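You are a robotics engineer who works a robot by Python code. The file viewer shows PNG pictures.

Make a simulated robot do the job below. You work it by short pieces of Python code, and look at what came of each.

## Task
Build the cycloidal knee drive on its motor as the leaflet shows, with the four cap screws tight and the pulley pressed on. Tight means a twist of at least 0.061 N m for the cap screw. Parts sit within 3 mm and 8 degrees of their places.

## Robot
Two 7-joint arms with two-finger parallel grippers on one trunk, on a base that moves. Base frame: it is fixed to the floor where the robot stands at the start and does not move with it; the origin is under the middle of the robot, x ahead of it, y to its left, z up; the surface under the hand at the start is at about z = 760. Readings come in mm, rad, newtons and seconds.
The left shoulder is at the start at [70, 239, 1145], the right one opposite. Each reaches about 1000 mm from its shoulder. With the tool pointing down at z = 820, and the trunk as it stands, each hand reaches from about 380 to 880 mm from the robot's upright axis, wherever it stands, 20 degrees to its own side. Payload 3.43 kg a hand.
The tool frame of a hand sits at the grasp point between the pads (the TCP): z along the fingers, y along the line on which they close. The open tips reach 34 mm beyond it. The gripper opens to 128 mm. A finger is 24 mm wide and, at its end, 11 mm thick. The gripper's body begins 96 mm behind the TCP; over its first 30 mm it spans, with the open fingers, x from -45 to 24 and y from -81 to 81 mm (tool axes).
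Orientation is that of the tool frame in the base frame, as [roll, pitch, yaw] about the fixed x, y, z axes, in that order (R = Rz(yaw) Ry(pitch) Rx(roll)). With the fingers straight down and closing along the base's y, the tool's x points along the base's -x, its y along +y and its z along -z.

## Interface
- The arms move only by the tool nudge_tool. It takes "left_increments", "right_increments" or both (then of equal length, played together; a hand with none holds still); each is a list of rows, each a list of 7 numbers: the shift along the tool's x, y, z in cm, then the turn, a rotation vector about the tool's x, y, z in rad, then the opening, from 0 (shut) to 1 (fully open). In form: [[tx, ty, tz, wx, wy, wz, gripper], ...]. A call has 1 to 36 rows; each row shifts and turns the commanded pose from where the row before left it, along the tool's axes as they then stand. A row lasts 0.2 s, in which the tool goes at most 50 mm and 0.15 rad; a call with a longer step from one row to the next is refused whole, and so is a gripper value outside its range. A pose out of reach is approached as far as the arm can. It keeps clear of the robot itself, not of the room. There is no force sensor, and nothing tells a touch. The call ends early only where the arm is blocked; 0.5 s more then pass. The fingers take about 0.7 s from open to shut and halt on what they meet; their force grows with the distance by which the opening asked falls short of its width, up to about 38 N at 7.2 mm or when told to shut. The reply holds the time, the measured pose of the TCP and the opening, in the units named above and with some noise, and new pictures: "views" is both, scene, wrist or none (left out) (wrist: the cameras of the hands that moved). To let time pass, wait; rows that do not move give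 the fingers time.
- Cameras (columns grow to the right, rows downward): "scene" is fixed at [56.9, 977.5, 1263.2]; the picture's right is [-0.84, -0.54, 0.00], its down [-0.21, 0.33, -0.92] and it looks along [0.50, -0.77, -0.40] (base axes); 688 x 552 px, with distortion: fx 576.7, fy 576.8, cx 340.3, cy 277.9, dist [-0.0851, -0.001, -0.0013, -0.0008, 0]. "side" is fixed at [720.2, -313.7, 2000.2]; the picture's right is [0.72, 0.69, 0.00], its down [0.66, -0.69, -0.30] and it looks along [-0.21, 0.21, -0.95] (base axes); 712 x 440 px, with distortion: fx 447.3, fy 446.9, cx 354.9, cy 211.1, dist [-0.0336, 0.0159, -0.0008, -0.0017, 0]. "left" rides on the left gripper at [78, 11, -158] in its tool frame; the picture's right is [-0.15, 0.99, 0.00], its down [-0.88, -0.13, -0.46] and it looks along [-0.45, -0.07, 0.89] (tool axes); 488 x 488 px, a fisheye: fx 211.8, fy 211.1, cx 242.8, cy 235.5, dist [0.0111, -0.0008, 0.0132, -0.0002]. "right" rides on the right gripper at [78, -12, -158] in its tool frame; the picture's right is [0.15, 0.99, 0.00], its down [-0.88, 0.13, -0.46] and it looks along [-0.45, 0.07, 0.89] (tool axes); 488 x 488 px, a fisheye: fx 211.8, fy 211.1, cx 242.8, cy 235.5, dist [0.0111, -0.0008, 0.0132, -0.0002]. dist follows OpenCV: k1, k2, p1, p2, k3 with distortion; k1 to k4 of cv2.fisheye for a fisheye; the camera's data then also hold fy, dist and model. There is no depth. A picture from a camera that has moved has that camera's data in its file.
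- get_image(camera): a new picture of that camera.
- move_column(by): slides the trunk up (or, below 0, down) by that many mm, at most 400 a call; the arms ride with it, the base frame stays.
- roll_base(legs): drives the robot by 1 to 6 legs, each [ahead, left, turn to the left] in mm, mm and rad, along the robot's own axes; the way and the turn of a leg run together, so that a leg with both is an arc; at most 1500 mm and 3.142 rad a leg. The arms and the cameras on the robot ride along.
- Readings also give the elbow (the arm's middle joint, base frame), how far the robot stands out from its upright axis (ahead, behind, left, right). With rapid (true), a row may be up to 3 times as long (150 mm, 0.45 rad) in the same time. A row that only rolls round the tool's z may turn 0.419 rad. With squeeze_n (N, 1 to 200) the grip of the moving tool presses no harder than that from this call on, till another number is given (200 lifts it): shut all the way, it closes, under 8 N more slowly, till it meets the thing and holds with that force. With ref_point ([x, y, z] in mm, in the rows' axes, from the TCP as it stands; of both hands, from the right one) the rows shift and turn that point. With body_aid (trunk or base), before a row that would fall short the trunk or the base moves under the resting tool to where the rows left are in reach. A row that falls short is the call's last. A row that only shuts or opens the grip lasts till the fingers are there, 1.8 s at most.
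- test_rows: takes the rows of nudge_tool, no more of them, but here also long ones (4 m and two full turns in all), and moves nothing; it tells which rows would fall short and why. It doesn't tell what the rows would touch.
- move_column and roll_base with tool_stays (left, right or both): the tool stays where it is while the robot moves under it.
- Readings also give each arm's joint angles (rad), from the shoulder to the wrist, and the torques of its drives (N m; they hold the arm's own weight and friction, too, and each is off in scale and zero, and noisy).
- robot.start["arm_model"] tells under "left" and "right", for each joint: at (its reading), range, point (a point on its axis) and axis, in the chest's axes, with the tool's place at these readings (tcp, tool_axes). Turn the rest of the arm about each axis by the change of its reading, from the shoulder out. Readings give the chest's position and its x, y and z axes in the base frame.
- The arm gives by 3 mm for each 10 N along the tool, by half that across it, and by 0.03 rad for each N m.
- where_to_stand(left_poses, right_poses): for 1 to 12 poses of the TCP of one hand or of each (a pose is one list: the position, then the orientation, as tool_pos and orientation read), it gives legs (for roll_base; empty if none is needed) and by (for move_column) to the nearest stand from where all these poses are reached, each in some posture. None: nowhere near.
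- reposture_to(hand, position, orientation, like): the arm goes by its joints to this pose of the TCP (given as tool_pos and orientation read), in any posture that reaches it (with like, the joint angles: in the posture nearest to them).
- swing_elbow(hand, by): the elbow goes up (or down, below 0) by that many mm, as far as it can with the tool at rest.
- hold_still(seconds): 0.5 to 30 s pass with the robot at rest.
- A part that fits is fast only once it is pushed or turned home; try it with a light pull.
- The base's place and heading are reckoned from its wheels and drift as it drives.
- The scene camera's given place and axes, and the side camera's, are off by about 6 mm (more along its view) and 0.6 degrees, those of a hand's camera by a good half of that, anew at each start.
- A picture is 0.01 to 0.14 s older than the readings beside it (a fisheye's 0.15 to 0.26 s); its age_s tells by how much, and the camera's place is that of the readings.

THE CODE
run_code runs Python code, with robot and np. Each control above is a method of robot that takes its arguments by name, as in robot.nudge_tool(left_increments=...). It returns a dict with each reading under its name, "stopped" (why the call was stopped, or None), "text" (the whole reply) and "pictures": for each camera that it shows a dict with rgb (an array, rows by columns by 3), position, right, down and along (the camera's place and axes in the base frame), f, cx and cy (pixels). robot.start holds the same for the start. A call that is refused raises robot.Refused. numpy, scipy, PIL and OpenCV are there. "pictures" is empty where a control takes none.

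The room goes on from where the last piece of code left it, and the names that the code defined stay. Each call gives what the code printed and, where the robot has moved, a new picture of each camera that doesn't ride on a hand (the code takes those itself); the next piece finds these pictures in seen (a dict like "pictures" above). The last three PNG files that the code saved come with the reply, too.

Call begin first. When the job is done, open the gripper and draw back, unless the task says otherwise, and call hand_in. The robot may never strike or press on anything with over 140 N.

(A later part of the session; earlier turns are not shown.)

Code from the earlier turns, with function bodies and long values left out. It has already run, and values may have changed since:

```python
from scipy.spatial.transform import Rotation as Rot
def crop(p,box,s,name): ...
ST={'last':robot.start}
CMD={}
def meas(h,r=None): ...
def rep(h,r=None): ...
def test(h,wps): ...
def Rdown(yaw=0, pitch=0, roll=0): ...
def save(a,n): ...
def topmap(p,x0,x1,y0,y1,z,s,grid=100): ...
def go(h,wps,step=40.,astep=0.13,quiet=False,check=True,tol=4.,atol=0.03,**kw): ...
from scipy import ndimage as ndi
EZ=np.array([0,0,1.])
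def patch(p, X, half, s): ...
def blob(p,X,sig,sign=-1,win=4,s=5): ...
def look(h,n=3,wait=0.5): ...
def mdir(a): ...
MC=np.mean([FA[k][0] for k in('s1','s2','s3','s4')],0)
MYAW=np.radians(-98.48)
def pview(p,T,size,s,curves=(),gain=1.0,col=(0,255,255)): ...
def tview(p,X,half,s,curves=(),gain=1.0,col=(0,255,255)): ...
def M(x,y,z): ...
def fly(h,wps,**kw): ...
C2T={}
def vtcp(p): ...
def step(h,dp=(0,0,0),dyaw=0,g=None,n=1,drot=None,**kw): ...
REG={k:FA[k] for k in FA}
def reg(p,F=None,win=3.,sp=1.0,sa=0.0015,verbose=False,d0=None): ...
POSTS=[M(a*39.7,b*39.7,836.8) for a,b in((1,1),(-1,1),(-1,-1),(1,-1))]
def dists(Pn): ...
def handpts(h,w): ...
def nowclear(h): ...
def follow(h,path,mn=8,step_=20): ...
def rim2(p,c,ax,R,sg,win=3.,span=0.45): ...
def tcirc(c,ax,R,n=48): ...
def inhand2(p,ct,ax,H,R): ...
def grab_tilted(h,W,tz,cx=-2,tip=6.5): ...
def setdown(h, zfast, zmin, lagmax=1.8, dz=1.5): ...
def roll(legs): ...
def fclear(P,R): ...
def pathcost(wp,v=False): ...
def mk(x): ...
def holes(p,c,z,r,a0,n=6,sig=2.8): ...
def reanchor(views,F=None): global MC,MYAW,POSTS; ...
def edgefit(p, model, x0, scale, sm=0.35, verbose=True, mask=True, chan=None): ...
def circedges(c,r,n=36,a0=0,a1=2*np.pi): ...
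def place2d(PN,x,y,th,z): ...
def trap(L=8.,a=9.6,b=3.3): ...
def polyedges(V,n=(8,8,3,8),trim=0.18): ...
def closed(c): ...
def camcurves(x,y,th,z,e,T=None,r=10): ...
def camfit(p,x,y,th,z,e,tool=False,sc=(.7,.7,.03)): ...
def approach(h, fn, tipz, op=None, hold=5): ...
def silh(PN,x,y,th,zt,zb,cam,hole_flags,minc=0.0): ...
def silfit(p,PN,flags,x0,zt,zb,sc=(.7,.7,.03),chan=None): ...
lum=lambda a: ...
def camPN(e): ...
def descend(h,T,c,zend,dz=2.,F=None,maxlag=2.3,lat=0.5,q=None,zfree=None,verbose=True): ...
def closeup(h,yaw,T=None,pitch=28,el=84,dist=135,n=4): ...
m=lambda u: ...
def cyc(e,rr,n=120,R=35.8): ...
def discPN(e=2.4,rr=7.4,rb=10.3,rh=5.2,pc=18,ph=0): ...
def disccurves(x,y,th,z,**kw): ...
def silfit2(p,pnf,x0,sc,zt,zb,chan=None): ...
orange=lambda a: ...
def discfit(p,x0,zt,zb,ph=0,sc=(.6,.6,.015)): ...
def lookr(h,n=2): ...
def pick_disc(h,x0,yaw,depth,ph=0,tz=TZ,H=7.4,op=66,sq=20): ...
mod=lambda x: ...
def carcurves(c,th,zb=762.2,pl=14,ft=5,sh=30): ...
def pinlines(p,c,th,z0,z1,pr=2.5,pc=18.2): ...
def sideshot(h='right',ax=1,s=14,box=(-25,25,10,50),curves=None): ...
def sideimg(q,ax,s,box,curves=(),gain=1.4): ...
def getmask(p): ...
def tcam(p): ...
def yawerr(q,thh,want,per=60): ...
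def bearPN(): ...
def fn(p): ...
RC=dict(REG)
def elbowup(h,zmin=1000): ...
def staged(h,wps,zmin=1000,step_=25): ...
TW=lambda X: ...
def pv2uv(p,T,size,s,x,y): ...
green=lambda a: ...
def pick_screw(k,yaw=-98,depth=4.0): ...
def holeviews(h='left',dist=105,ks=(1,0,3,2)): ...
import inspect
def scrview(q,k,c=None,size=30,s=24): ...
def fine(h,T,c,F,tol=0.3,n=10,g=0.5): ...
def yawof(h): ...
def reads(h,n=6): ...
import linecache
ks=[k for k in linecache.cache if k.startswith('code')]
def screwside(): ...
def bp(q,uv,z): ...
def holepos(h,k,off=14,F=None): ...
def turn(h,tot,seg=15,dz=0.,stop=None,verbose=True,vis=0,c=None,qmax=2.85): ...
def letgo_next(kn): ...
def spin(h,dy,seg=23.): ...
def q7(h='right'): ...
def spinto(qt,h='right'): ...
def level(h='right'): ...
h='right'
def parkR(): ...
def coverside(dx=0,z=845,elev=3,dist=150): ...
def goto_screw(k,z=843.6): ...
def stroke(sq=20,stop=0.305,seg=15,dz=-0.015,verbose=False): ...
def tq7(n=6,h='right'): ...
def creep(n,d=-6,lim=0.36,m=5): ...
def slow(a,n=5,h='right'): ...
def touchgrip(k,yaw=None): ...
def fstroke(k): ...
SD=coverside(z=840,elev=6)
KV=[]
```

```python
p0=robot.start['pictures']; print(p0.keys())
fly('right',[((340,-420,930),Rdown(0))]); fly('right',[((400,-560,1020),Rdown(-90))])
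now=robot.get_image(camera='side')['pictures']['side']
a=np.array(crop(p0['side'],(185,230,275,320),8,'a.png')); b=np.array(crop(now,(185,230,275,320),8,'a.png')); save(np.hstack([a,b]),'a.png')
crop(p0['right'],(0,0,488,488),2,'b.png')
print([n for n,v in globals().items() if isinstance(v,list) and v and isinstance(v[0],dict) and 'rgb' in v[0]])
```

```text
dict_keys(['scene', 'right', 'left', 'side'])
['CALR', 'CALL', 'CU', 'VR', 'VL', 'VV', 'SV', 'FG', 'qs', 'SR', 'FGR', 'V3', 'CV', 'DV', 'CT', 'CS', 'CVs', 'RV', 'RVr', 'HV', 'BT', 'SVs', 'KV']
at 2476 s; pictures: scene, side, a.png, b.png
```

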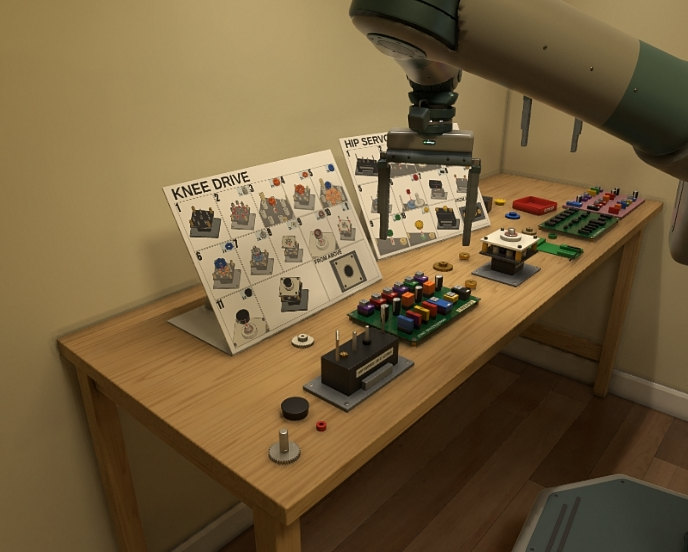

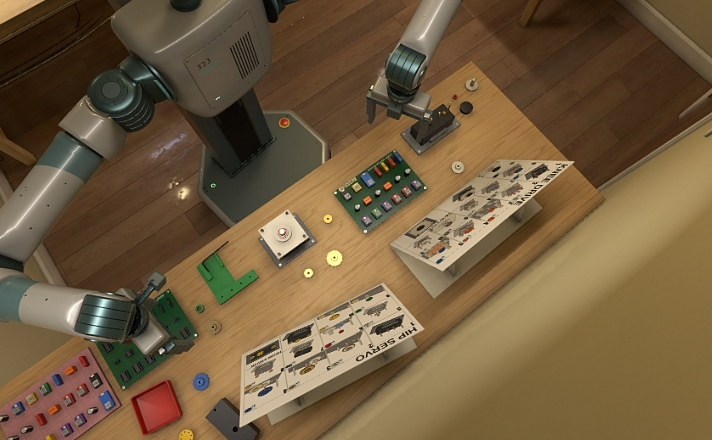

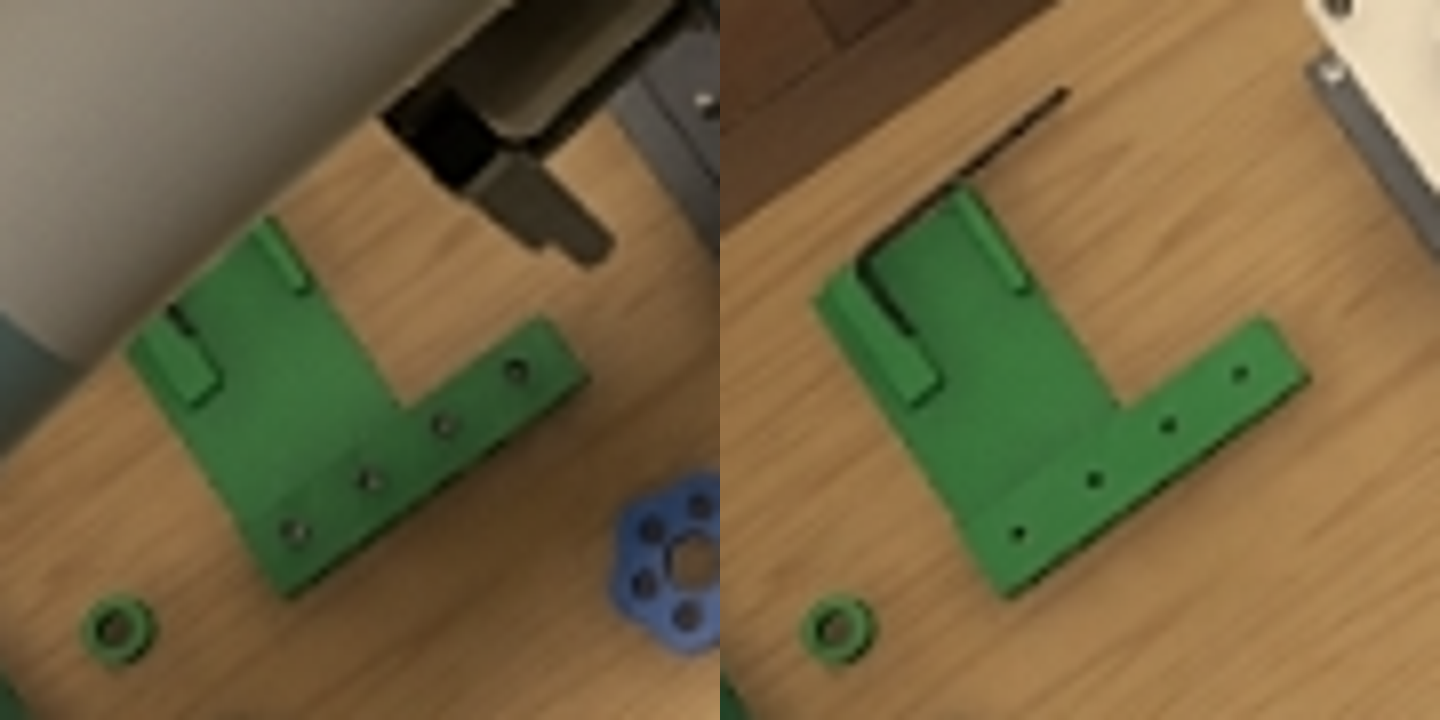

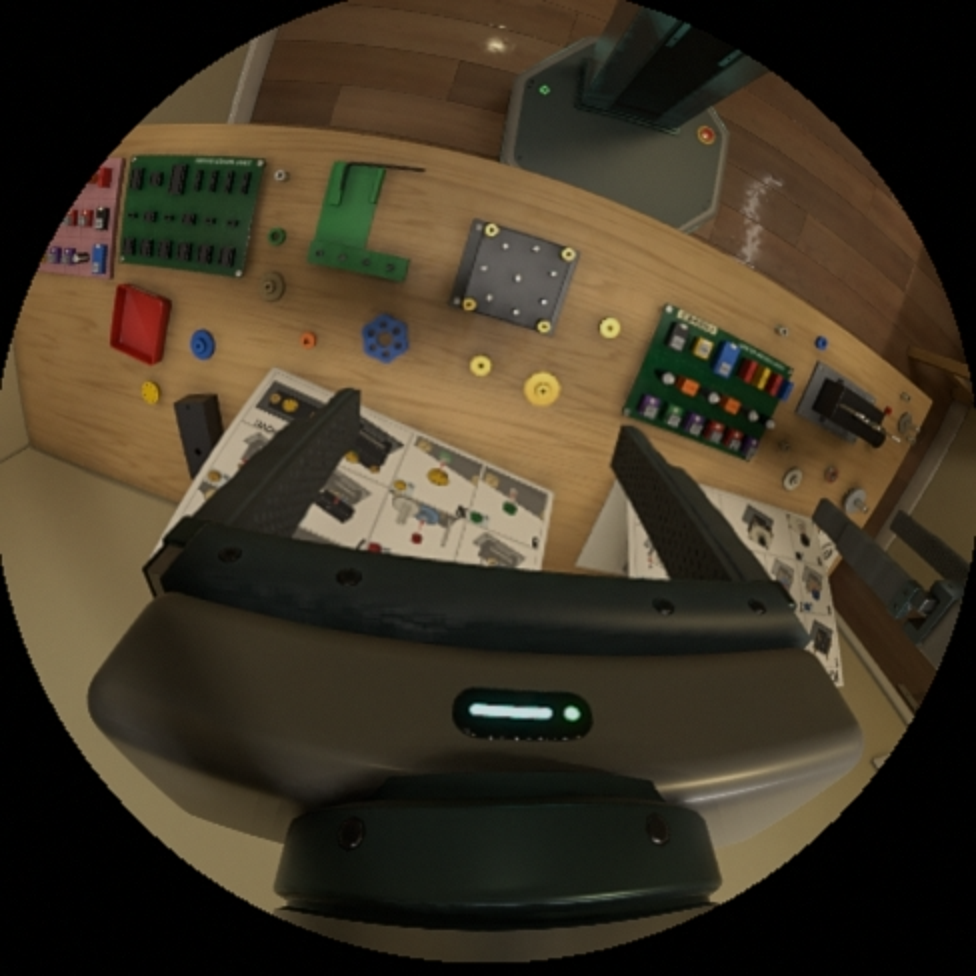

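```python
def sockviews(h='left',dist=80,ks=(1,0,3,2)):
    V={}
    for k in ks:
        X=np.array([POSTS[k][0],POSTS[k][1],847]); R=Rdown(-95,40); P=X+EZ*dist-R@C2T[h][0]; tip=P+R@np.array([12,0,35]); body=P+R@np.array([24,0,-66]); body2=P+R@np.array([24,0,-96])
        if not V: print('tip',tip,'body',body,body2)
        assert tip[2]>812 and body[2]>880,(tip,body)
        if not V: staged(h,[((400,-150,960),Rdown(-95,15),0.95),(P+EZ*70,R)])
        else: fly(h,[(CMD[h][0]+EZ*40,None),(P+EZ*40,R)])
        go(h,[(P,R)],step=15,tol=6,quiet=True); V[k]=look(h,8)
    step(h,(0,0,70),n=4); return V
for k in (1,2):
    X=np.array([POSTS[k][0],POSTS[k][1],847]); R=Rdown(-95,40); P=X+EZ*80-R@C2T['left'][0]
    H=handpts('left',121)@R.T+P
    rel=H-M(0,0,0); a=rel@mdir(0); b=rel@mdir(np.pi/2)
    over=(abs(a)<55)&(abs(b)<55); sh=np.hypot(a,b)<30
    print(k,'min z over cover',H[over,2].min() if over.any() else None,'over shaft',H[sh,2].min() if sh.any() else None,'min z',H[:,2].min())
```

```text
1 min z over cover 911.349353903135 over shaft 939.641269108532 min z 825.4303971354205
2 min z over cover 911.349353903135 over shaft 931.9808246773422 min z 825.4303971354205
at 2476 s; pictures: none, as the robot has not moved
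```

```python
V=holeviews(ks=(1,0,3,2))
staged('left',[((400,-100,980),Rdown(-85,10),0.6),((420,150,980),Rdown(-70))])
ims=[]
for k in V:
    q=V[k]; W=np.array([POSTS[k][0],POSTS[k][1],847.])
    a=tview(q,W,7,22).astype(float); lo=np.percentile(a,1); c=a[90:220,90:220]; hi=np.percentile(c,90)
    ims.append(np.vstack([tview(q,W,7,22,gain=1.5),(255*np.clip((a-lo)/(hi-lo),0,1)).astype(np.uint8)]))
save(np.hstack(ims),'a.png')
```

```text
at 2503 s; pictures: scene, side, a.png
```

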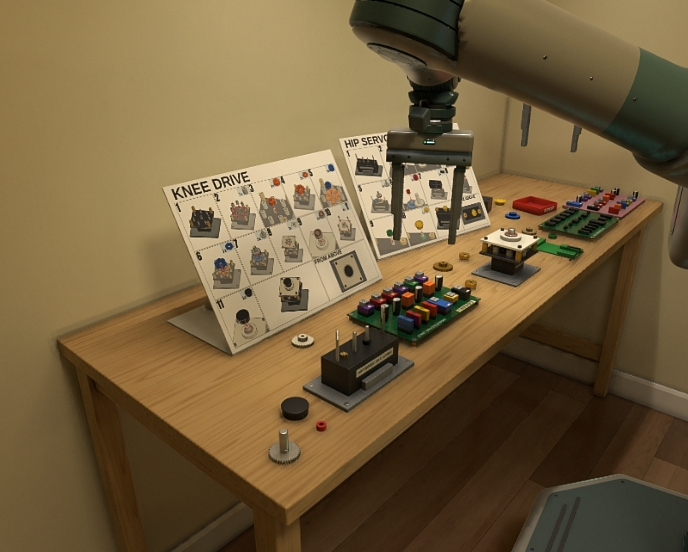

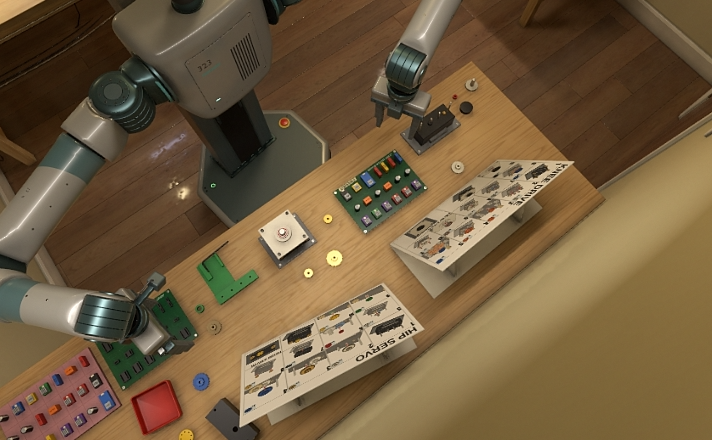

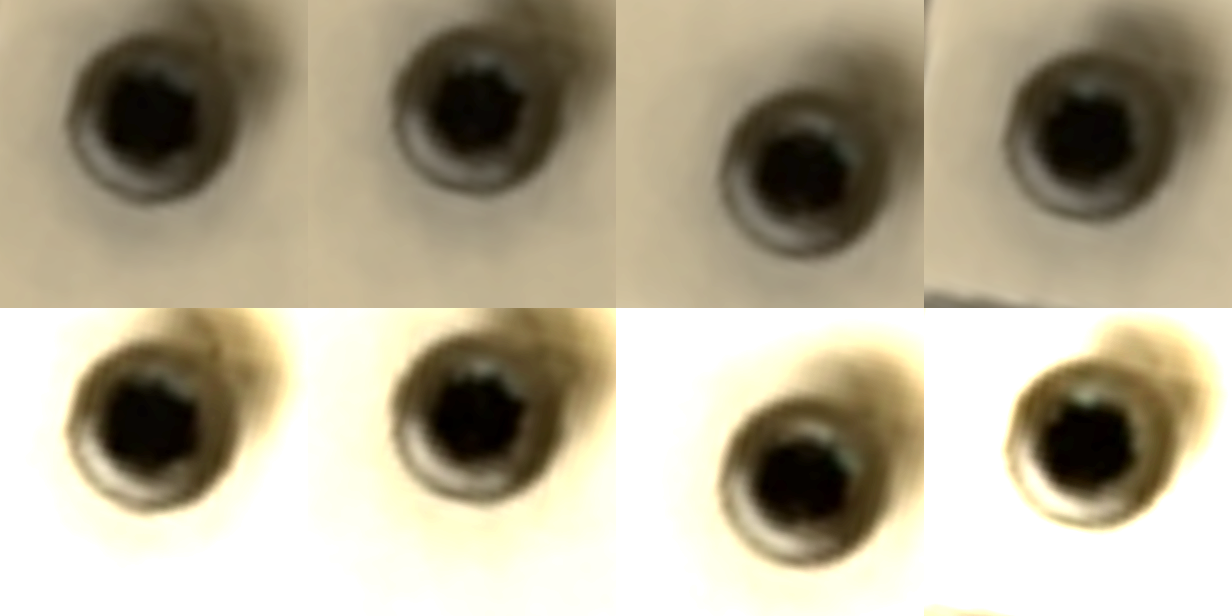

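```python
def hexang(q,k):
    W=np.array([POSTS[k][0],POSTS[k][1],846.]); s=20; half=7
    W,_,_=blob(q,W,1.5,-1,3)
    a=np.log(patch(q,W,half,s).astype(float).mean(2)+10)
    th=np.radians(np.arange(0,360,3)); out=[]
    for r in (1.9,2.15,2.4):
        x=r*np.cos(th); y=r*np.sin(th); v=ndi.map_coordinates(a,[(half-x)*s-.5,(half-y)*s-.5],order=1)
        F=[(-v*np.exp(1j*n*th)).mean() for n in (4,5,6,7,8)]
        out.append((round(np.degrees(np.angle(F[2]))/6%60,1),(np.abs(F)*100).round(1).tolist()))
    return out
for k in V: print(k,hexang(V[k],k))
SOCK0=V
# key geometry: free end, bend corner (axis crossing), short end
KE=np.array([269.7,-353.,775]); KB=np.array([262.6,-445.3,775]); KS=np.array([296.5,-447.9,775])
ul=(KE-KB)/np.linalg.norm(KE-KB); print(np.degrees(np.arctan2(ul[1],ul[0])),np.linalg.norm(KE-KB))
G=KB+ul*70; print(G)
test('left',[((380,-200,950),Rdown(-94),0.2),((G[0]+20,G[1],900),None),((G[0],G[1],860),None),((G[0],G[1],803),None)])
```

```text
1 [(np.float64(56.2), [3.9, 1.9, 1.8, 0.7, 1.5]), (np.float64(46.0), [5.7, 0.2, 1.0, 0.6, 0.1]), (np.float64(41.3), [7.4, 2.3, 1.8, 1.1, 1.3])]
0 [(np.float64(5.6), [5.7, 2.6, 2.0, 2.7, 0.7]), (np.float64(57.1), [7.6, 3.9, 2.2, 3.0, 0.9]), (np.float64(54.0), [7.3, 2.3, 2.2, 1.7, 1.1])]
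3 [(np.float64(5.5), [1.8, 1.2, 2.7, 0.7, 0.8]), (np.float64(58.4), [4.0, 1.3, 2.4, 1.0, 0.9]), (np.float64(51.8), [4.9, 1.7, 3.0, 2.2, 1.2])]
2 [(np.float64(2.8), [3.6, 3.8, 3.5, 2.6, 2.1]), (np.float64(2.1), [6.0, 3.2, 3.2, 1.9, 1.6]), (np.float64(56.4), [6.4, 2.1, 2.7, 1.4, 0.6])]
85.60129464500449 92.57267415387761
[ 267.969 -375.506  775.   ]
left hand would fall short: row 2, 3, 4 (row 2: joint 2 at its end (1 is at the shoulder); short by 33.0 mm and 0.0 rad; no clear posture reaches the last pose from here; it does with the base -71.0 mm ahead and -71.0 to the left; it does with the tool turned by [-0.192, -0.175, 0.0] rad about the base axes; with body_aid the robot looks for a place from which the rows are in reach)
at 2503 s; pictures: scene, side
```

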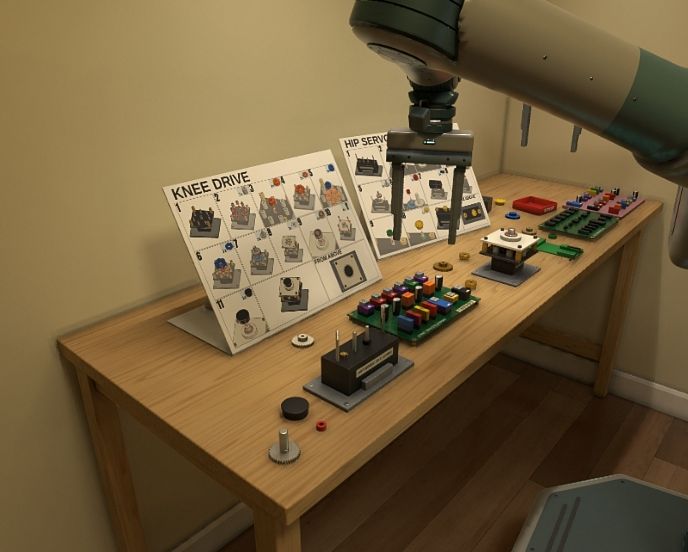

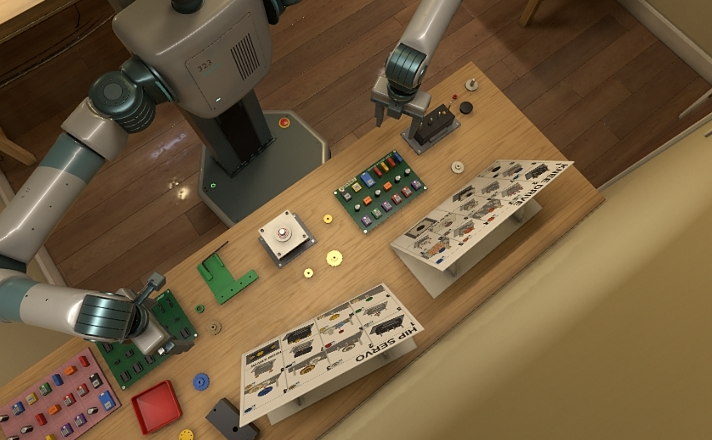

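```python
for Gy in (70,25):
    G=KB+ul*Gy
    test('right',[((330,-420,900),Rdown(-94),0.2),((G[0],G[1],860),None),((G[0],G[1],830),None),((G[0],G[1],800),None)])
def ori(R): return Rot.from_matrix(R).as_euler('xyz').tolist()
G=KB+ul*70
r=robot.where_to_stand(left_poses=[[G[0],G[1],800]+ori(Rdown(-94)),[G[0],G[1],880]+ori(Rdown(-94)),[430,-300,980]+ori(Rdown(-90,80))],right_poses=[[POSTS[k][0],POSTS[k][1],945]+ori(Rdown(0)) for k in range(4)]); print(r['text'])
```

```text
right hand would fall short: row 2, 3, 4 (row 2: joint 4 at its end (1 is at the shoulder); short by 45.0 mm and 0.0 rad; the last pose is in reach with the trunk moved by 50.0 mm; with body_aid the robot looks for a place from which the rows are in reach)
right hand would fall short: row 2, 3, 4 (row 2: joint 4 at its end (1 is at the shoulder); short by 30.0 mm and 0.0 rad; the last pose is in reach with the trunk moved by 50.0 mm; with body_aid the robot looks for a place from which the rows are in reach)
legs: [[0.0, -75.0, 0.0]]
by: 0.0
at 2503 s; pictures: scene, side
```

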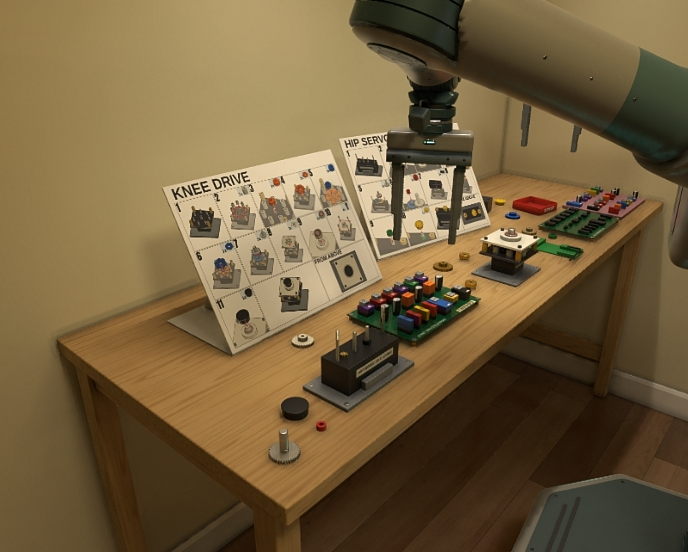

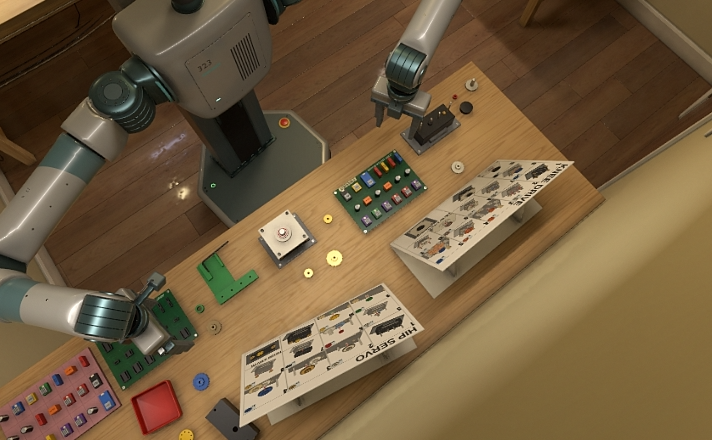

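```python
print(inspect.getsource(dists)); print(nowclear('right'),nowclear('left')); print(ST['last']['stands out'],ST['last']['right_elbow'])
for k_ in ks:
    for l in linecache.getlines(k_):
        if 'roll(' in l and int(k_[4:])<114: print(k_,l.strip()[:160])
sv=robot.get_image(camera='side')['pictures']['side']
topmap(sv,-900,300,-1300,700,0,0.55,100).save('a.png')
```

```text
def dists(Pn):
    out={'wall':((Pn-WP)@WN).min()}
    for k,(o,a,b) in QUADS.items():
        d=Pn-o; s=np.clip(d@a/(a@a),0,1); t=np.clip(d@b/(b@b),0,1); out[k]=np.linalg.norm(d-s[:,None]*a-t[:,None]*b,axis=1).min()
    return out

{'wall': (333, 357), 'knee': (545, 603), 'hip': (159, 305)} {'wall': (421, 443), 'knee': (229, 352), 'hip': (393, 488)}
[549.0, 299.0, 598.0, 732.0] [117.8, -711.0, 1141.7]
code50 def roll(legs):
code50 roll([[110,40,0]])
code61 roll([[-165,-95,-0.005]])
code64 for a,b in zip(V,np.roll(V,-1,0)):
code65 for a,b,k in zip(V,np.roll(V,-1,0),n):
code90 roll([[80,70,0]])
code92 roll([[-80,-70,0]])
at 2503 s; pictures: a.png
```

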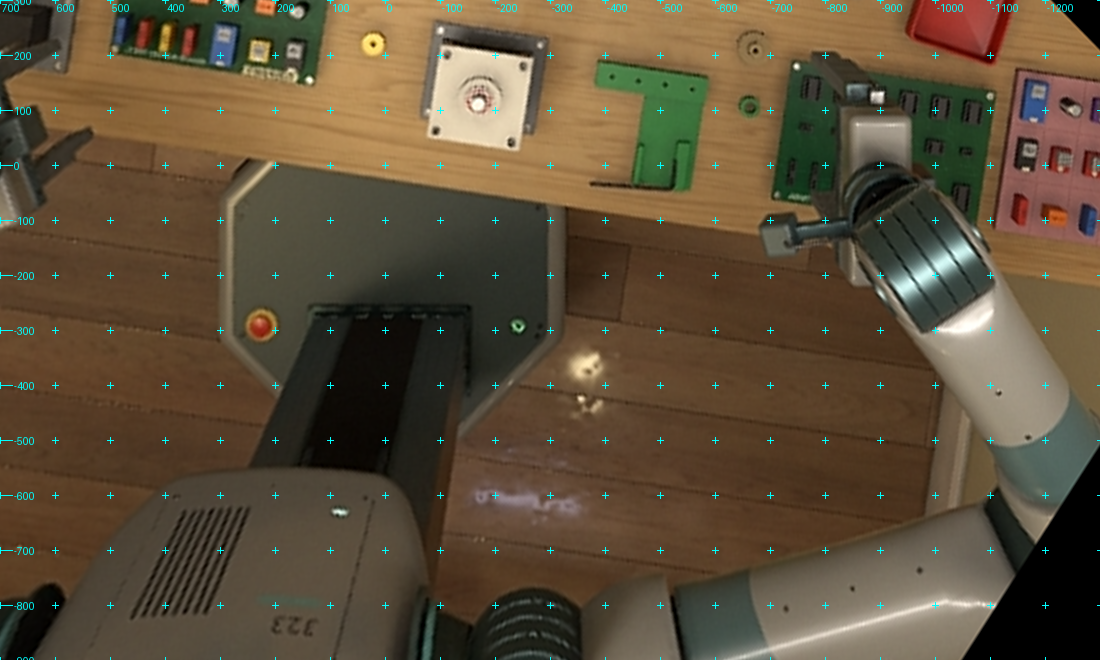

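```python
fly('right',[((420,-460,1020),Rdown(-60),0.6)]); print(ST['last']['stands out'])
roll([[-70,-120,0]])
print(CMD['left'][0],CMD['right'][0],ST['last']['right_elbow'],ST['last']['stands out'])
AV=[]
fly('right',[((420,-330,960),Rdown(-90),0.9)]); AV.append(look('right',3))
fly('right',[((450,-230,930),Rdown(-20))]); AV.append(look('right',3))
fly('right',[((420,-260,930),Rdown(-90))]); AV.append(look('right',3))
fly('right',[((420,-350,930),Rdown(-130))]); AV.append(look('right',3))
REGold=dict(REG); RCold=dict(RC); POSTSold=list(POSTS); MCold=MC.copy(); MYAWold=MYAW
Tw3=reanchor(AV)
for k_ in RC: RC[k_]=(Tw3(RC[k_][0]),)+RC[k_][1:]
KE,KB,KS=Tw3(KE),Tw3(KB),Tw3(KS)
for v in AV: q=reg(v,RC,verbose=True)
```

```text
[552.0, 299.0, 598.0, 709.0]
[-132.8, -174.0, -0.003] None []
[349.3  31.6 979.1] [ 349.9 -577.2 1022. ] [123.3, -803.3, 1142.7] [552.0, 299.0, 598.0, 708.0]
n 20 20 shift (1.86-0.47j) rot -0.0 res [1.3 1.4 1.  1.4 1.  1.  1.3 1.2 1.3 1.9 0.6 0.5 1.2 0.6 0.9 0.7 0.5 0.6 0.3 0.9]
[ 383.329 -235.718  836.79 ] -98.7407044207564
reg [ 1.544 -0.424 -0.349] [ 0.454 -0.233  2.508] rms 0.15 ['g1', 'g2', 'b1', 'g3', 'b2', 'm0']
reg [-0.434  0.485 -1.724] [-1.293  0.347 -0.187] rms 0.07 ['g1', 'g2', 'b1', 'g3', 'b2', 'g4']
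reg [-0.363  0.326  0.853] [0.415 0.111 0.859] rms 0.09 ['g1', 'g2', 'b1', 'g3', 'b2']
reg [ 0.098 -0.113 -0.869] [ 0.505  0.181 -1.191] rms 0.11 ['g1', 'g2', 'b1', 'g3', 'g4']
at 2521 s; pictures: scene, side
```

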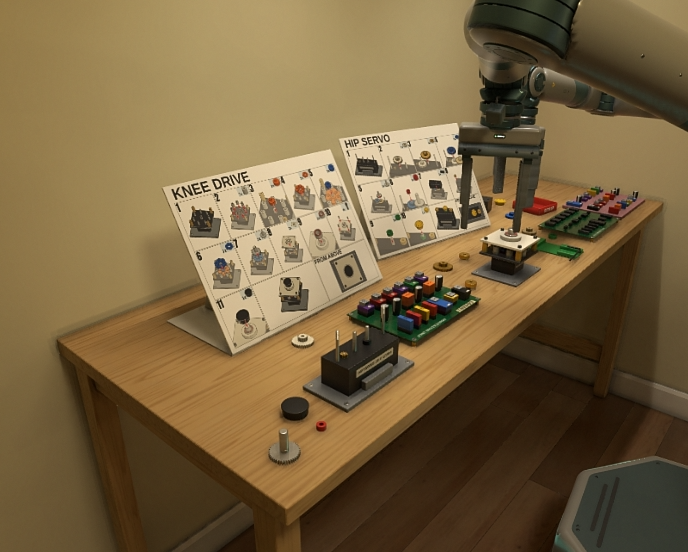

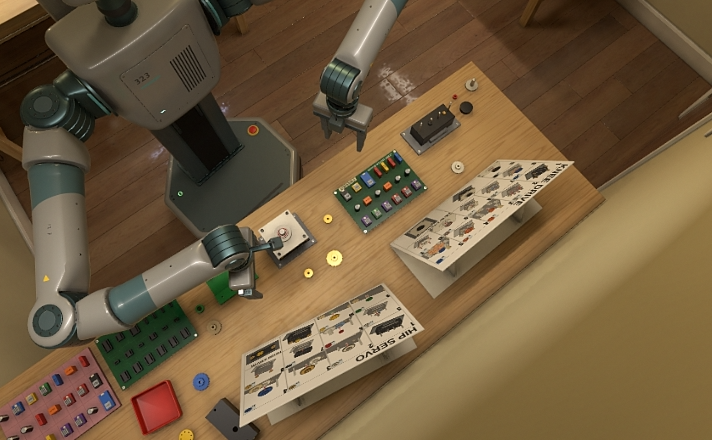

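```python
fly('right',[((440,-450,1000),Rdown(-90),0.3),((450,-600,1020),Rdown(-60))]); print(nowclear('right'),ST['last']['stands out'])
G=KB+ul*70
test('left',[((380,-200,950),Rdown(-94),0.5),((G[0]+20,G[1],900),None),((G[0],G[1],860),None),((G[0],G[1],799),None)])
KV=[]
staged('left',[((380,-200,960),Rdown(-94),0.6),((370,-400,900),None)])
for P,y,pt in (((360,-440,870),-94,0),((G[0],-450,850),-94,0),((G[0],G[1],850),-94,0)):
    fly('left',[(P,Rdown(y,pt))]); p=look('left',4); q=reg(p,RC,verbose=True); KV.append(p)
print([v['position'].round() for v in KV])
save(np.hstack([tview(v,[285,-410,775],65,4,gain=1.8) for v in KV]),'a.png')
crop(KV[2],(100,40,400,340),3.5,'c.png')
```

```text
{'wall': (286, 300), 'knee': (553, 607), 'hip': (149, 269)} [653.0, 299.0, 598.0, 676.0]
every row is in reach
reg [ 0.582 -0.231  1.529] [ 0.029 -1.006  6.321] rms 0.2 ['g2', 'm0']
reg [ 1.619 -0.286 -1.737] [ 0.362 -0.123 -1.335] rms 0.05 ['g4', 'm0']
reg [ 1.636 -0.017  0.328] [-0.125 -0.288  6.307] rms 0.09 ['g2', 'm0', 'm1']
[array([ 379., -359., 1029.]), array([ 290., -368., 1009.]), array([ 290., -295., 1010.])]
at 2537 s; pictures: scene, side, a.png, c.png
```

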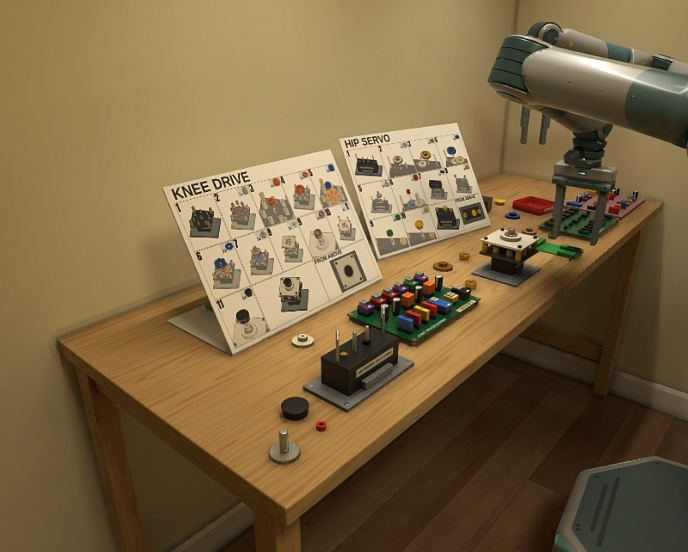

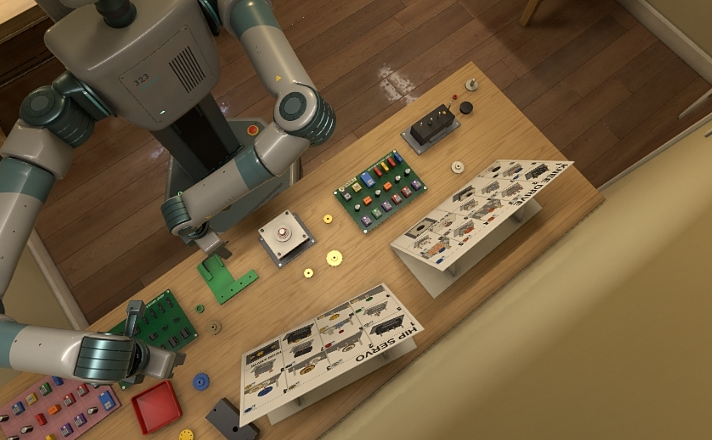

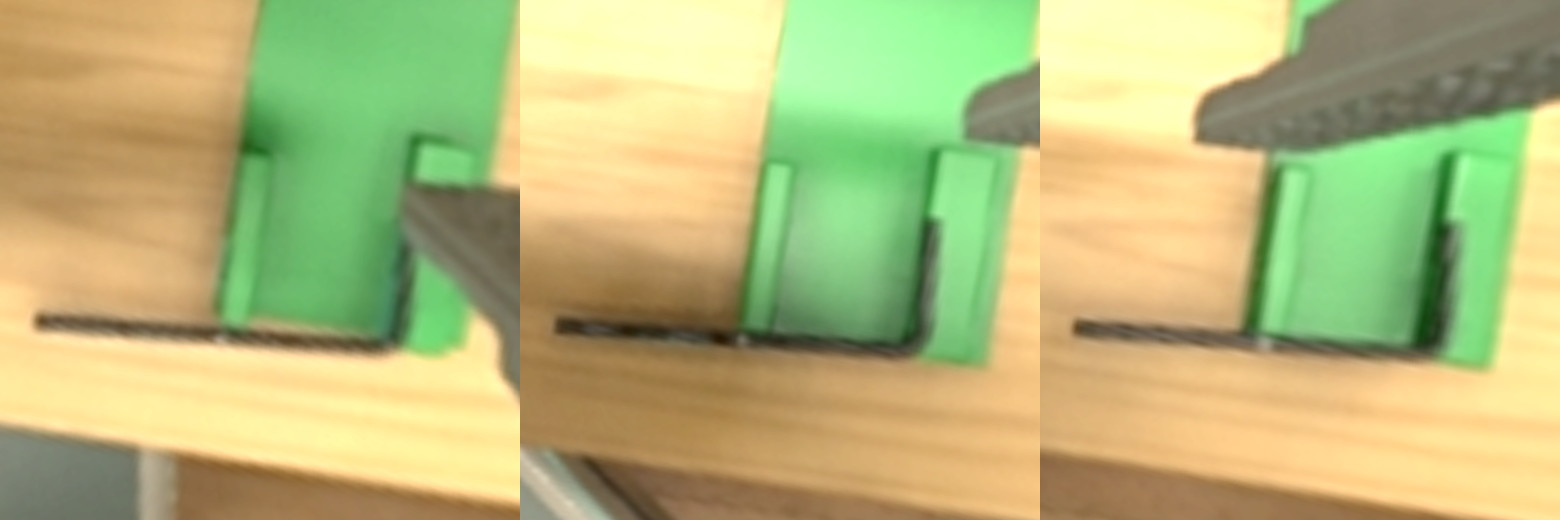

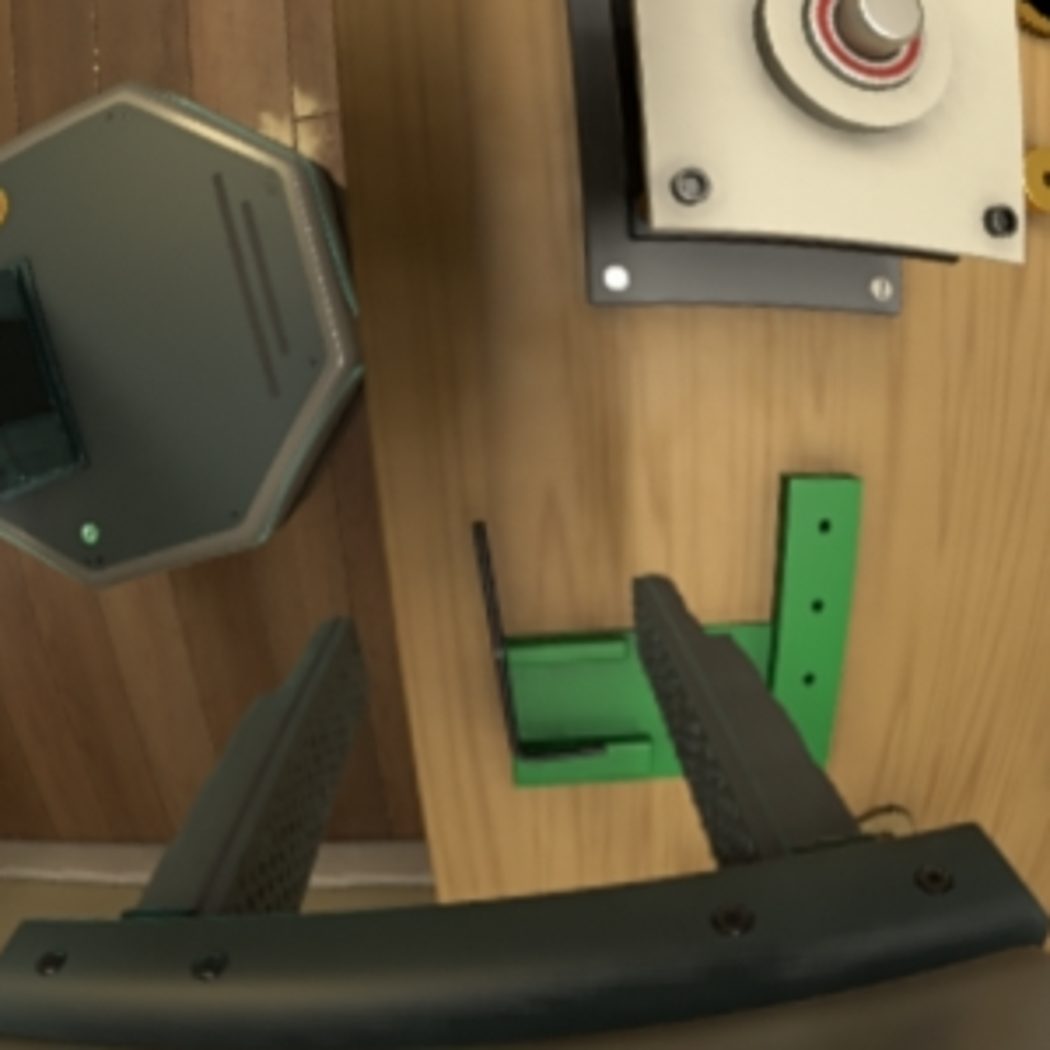

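```python
def keyline(p,z=773.,y0=-378.,x0=268.,ys=np.arange(-14,19,4)):
    s=8; half=30; a=patch(p,np.array([x0,y0,z]),half,s).astype(float)[...,0]; a=ndi.gaussian_filter(a,(2,8)); o=[]
    for dy in ys:
        col=a[int((half-7)*s):int((half+7)*s),int((half-dy)*s)]; bg=np.percentile(col,80); w=np.clip(bg-col-0.3*(bg-col.min()),0,None)
        i=(w*np.arange(len(w))).sum()/w.sum(); o.append((y0+dy,x0+7-(i+.5)/s))
    o=np.array(o); c=np.polyfit(o[:,0]-y0,o[:,1],1); return c[1],np.degrees(np.arctan(c[0])),np.abs(np.polyval(c,o[:,0]-y0)-o[:,1]).max()
h='left'
for v in KV: print(keyline(v))
step(h,g=0.2); 
for zt_ in (800,783):
    p=look(h,2); x,ang,res=keyline(p); P,R=vtcp(p); tip=P+R@np.array([0,0.3,35.3]); yaw=np.degrees(np.arctan2(-R[1,0],-R[0,0]))
    print('key',x,ang,res,'tip',tip,'yaw',yaw,'tilt',R[:2,2])
    step(h,(x+0.5-tip[0],-378-tip[1],0),dyaw=(-90-ang)-yaw); step(h,(0,0,zt_-tip[2]),n=3)
p=look(h,3); x,ang,res=keyline(p); P,R=vtcp(p); tip=P+R@np.array([0,0.3,35.3]); print('key',x,ang,res,'tip',tip,np.degrees(np.arctan2(-R[1,0],-R[0,0])))
crop(p,(170,130,320,300),6,'a.png')
```

```text
(np.float64(267.36604499266883), np.float64(5.120572274228991), np.float64(0.20133159780317555))
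(np.float64(267.10184936654554), np.float64(2.856293255361521), np.float64(0.23400241100171115))
(np.float64(266.01757404266345), np.float64(4.0006199142460055), np.float64(0.06224791019235454))
key 266.20436235769074 3.834182603803072 0.10080911532998016 tip [ 269.361 -374.834  817.116] yaw -94.32955644280955 tilt [-0.006  0.003]
key 267.03424721340076 3.8871599979952416 0.179048083757948 tip [ 269.216 -378.985  800.817] yaw -93.71806888317901 tilt [-0.006  0.001]
key 266.65397339230714 4.46046008410817 0.16091595848035922 tip [ 267.549 -377.412  781.772] -93.68760614795083
at 2545 s; pictures: scene, side, a.png
```

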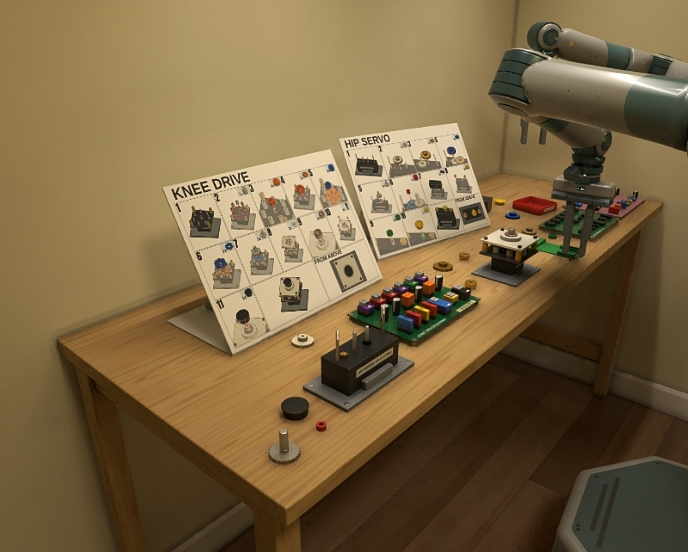

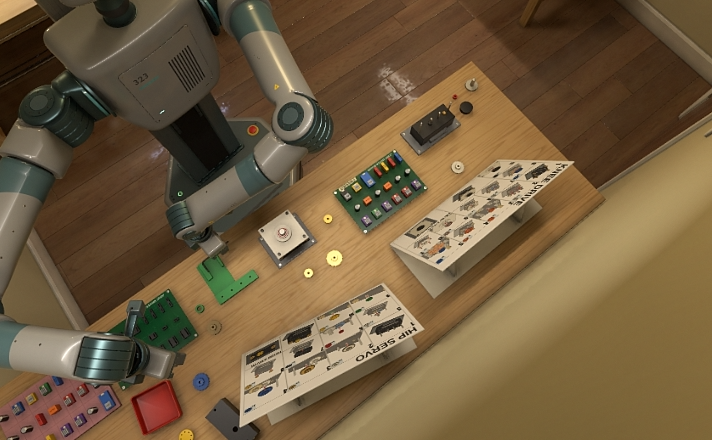

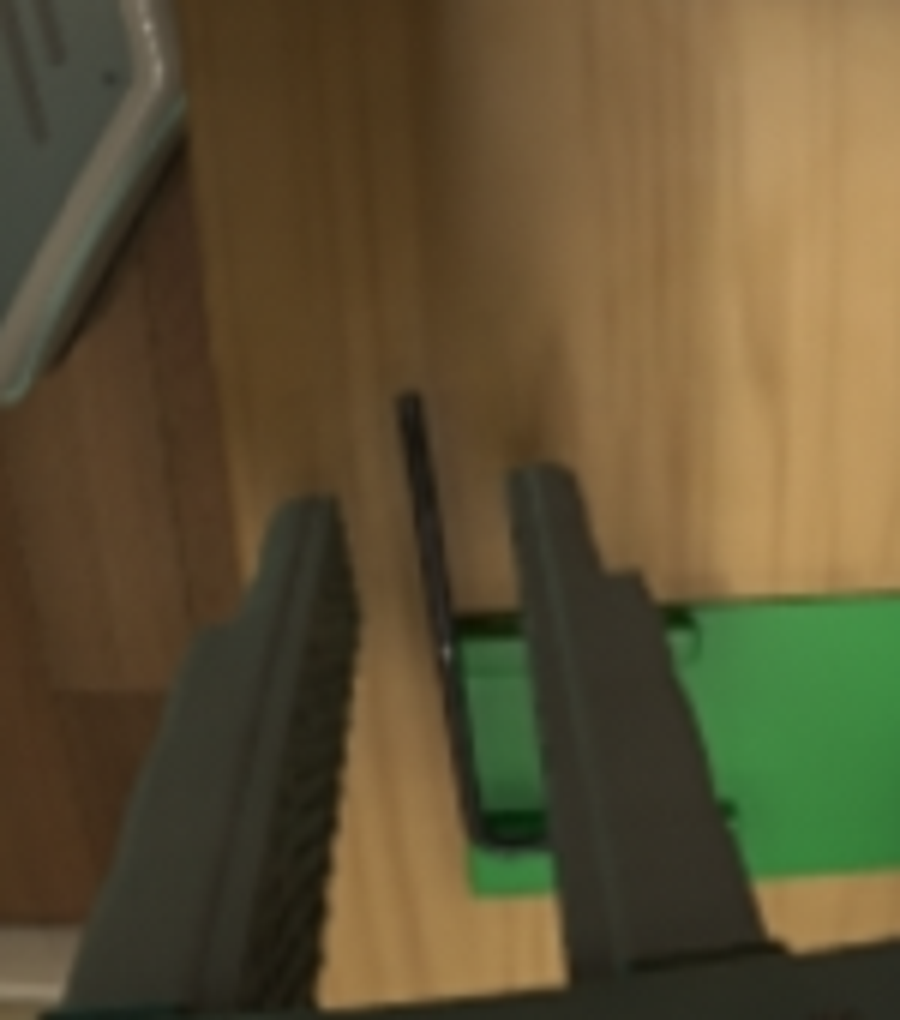

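```python
HP_=np.array([440.,-340,1060])  # bend corner at hand-over
for pt in (90,80):
    RL=Rdown(-90,pt); kb=np.array([-68,0,27.]); PL=HP_-RL@kb
    print(pt,PL)
    test('left',[((280,-378,900),None),((400,-330,980),Rdown(-90,20)),(PL+[0,0,20],Rdown(-90,50)),(PL,RL)])
    d=RL[:,0]; s=RL[:,1]; RR=np.c_[-s,np.cross(d,-s),d]; PR=HP_-RR@np.array([0,0,15.])
    print(PR,RR.round(2))
    test('right',[((450,-500,1100),Rdown(-20)),(PR-d*50,RR),(PR,RR)])
```

```text
90 [ 440. -313.  992.]
every row is in reach
[ 440. -340. 1075.] [[-1. -0. -0.]
 [-0.  1.  0.]
 [-0.  0. -1.]]
every row is in reach
80 [ 440.    -301.602  997.722]
every row is in reach
[ 440.    -342.605 1074.772] [[-1.   -0.   -0.  ]
 [-0.    0.98  0.17]
 [-0.    0.17 -0.98]]
every row is in reach
at 2545 s; pictures: scene, side
```

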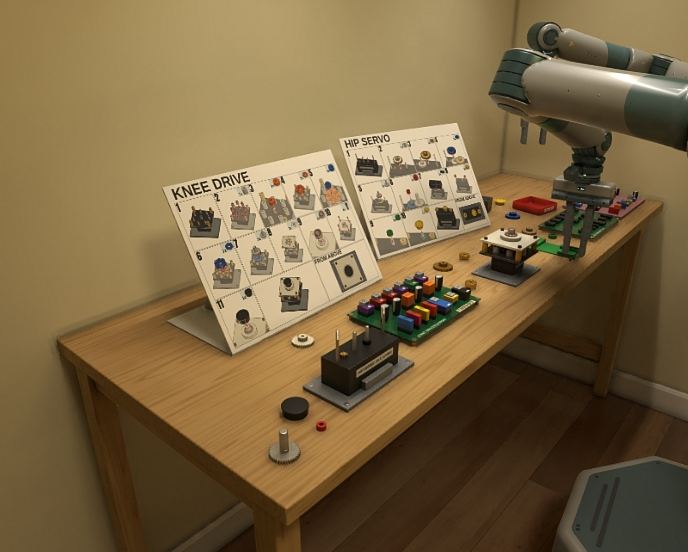

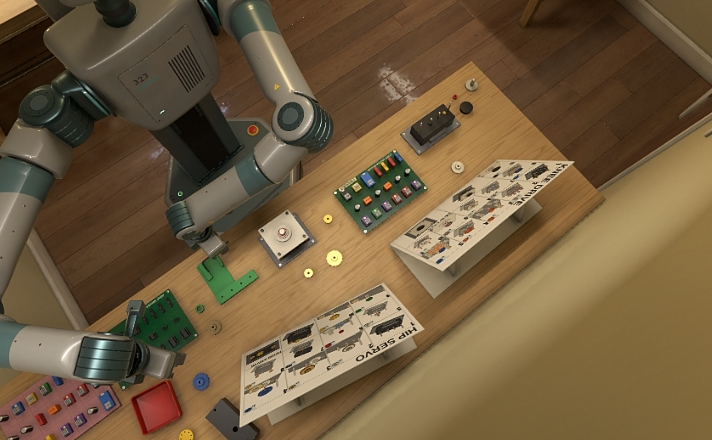

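```python
def kerr(n=3):
    p=look('left',n); x,ang,res=keyline(p); P,R=vtcp(p); tip=P+R@np.array([0,0.3,35.3]); yaw=np.degrees(np.arctan2(-R[1,0],-R[0,0]))
    e=np.array([x+0.4+(tip[1]+378)*np.tan(np.radians(ang))-tip[0],-378-tip[1],764.6-tip[2]]); print('e',e.round(1),'dyaw %.1f'%((-90-ang)-yaw),'res %.2f'%res); return p,e
step(h,(-0.4,-0.5,-11),n=3)
for i in range(4):
    p,e=kerr()
    if abs(e[0])<0.5 and abs(e[2])<0.8: break
    if i<3: step(h,np.array([e[0]*.6,e[1]*.4,e[2]*0.75]),n=2)
KPRE=p; KPICK=(CMD[h][0].copy(),CMD[h][1].copy(),meas(h),vtcp(p))
step(h,g=0.09); step(h,g=0.06); step(h,g=0.0,squeeze_n=200); pg=look(h,3,0.8); print('w',pg['w'])
save(np.hstack([np.array(crop(v,(190,160,300,310),6,'a.png')) for v in (p,pg)]),'a.png')
```

```text
e [-0.4  1.  -5.9] dyaw -0.6 res 0.29
e [ 0.1  0.6 -3.2] dyaw -1.0 res 0.24
e [-0.3  0.7  0. ] dyaw -1.1 res 0.58
w 3.5
at 2553 s; pictures: scene, side, a.png
```

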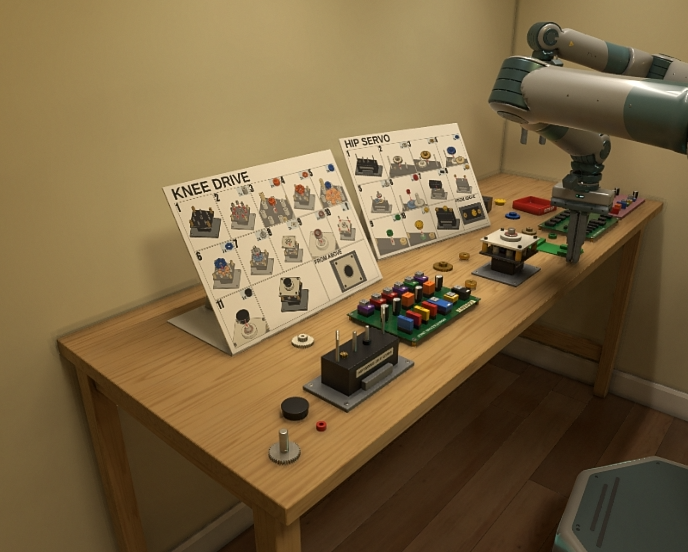

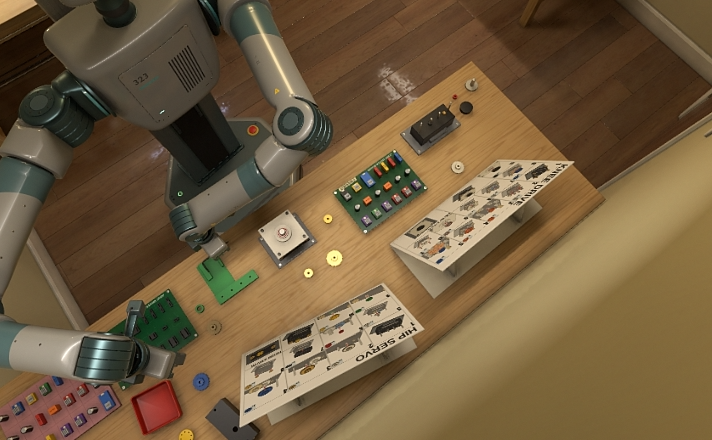

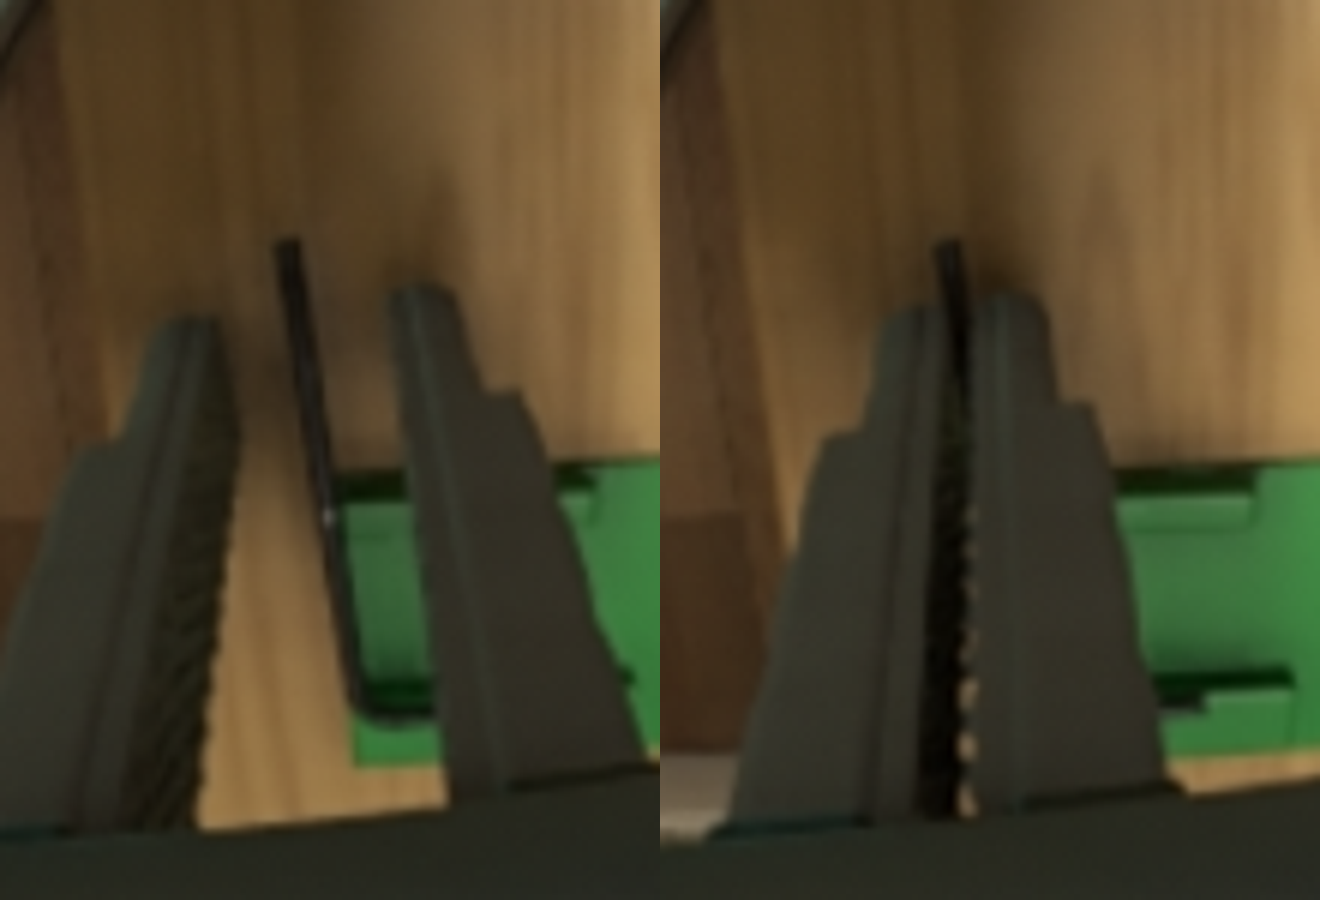

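```python
step(h,(0,0,6),n=4); p1=look(h,3); print(p1['w'])
step(h,(20,0,25),n=6); p2=look(h,3); print(p2['w'])
save(np.hstack([np.array(crop(v,(190,160,310,310),4,'a.png')) for v in (pg,p1,p2)]),'a.png')
```

```text
3.5
3.5
at 2557 s; pictures: scene, side, a.png
```

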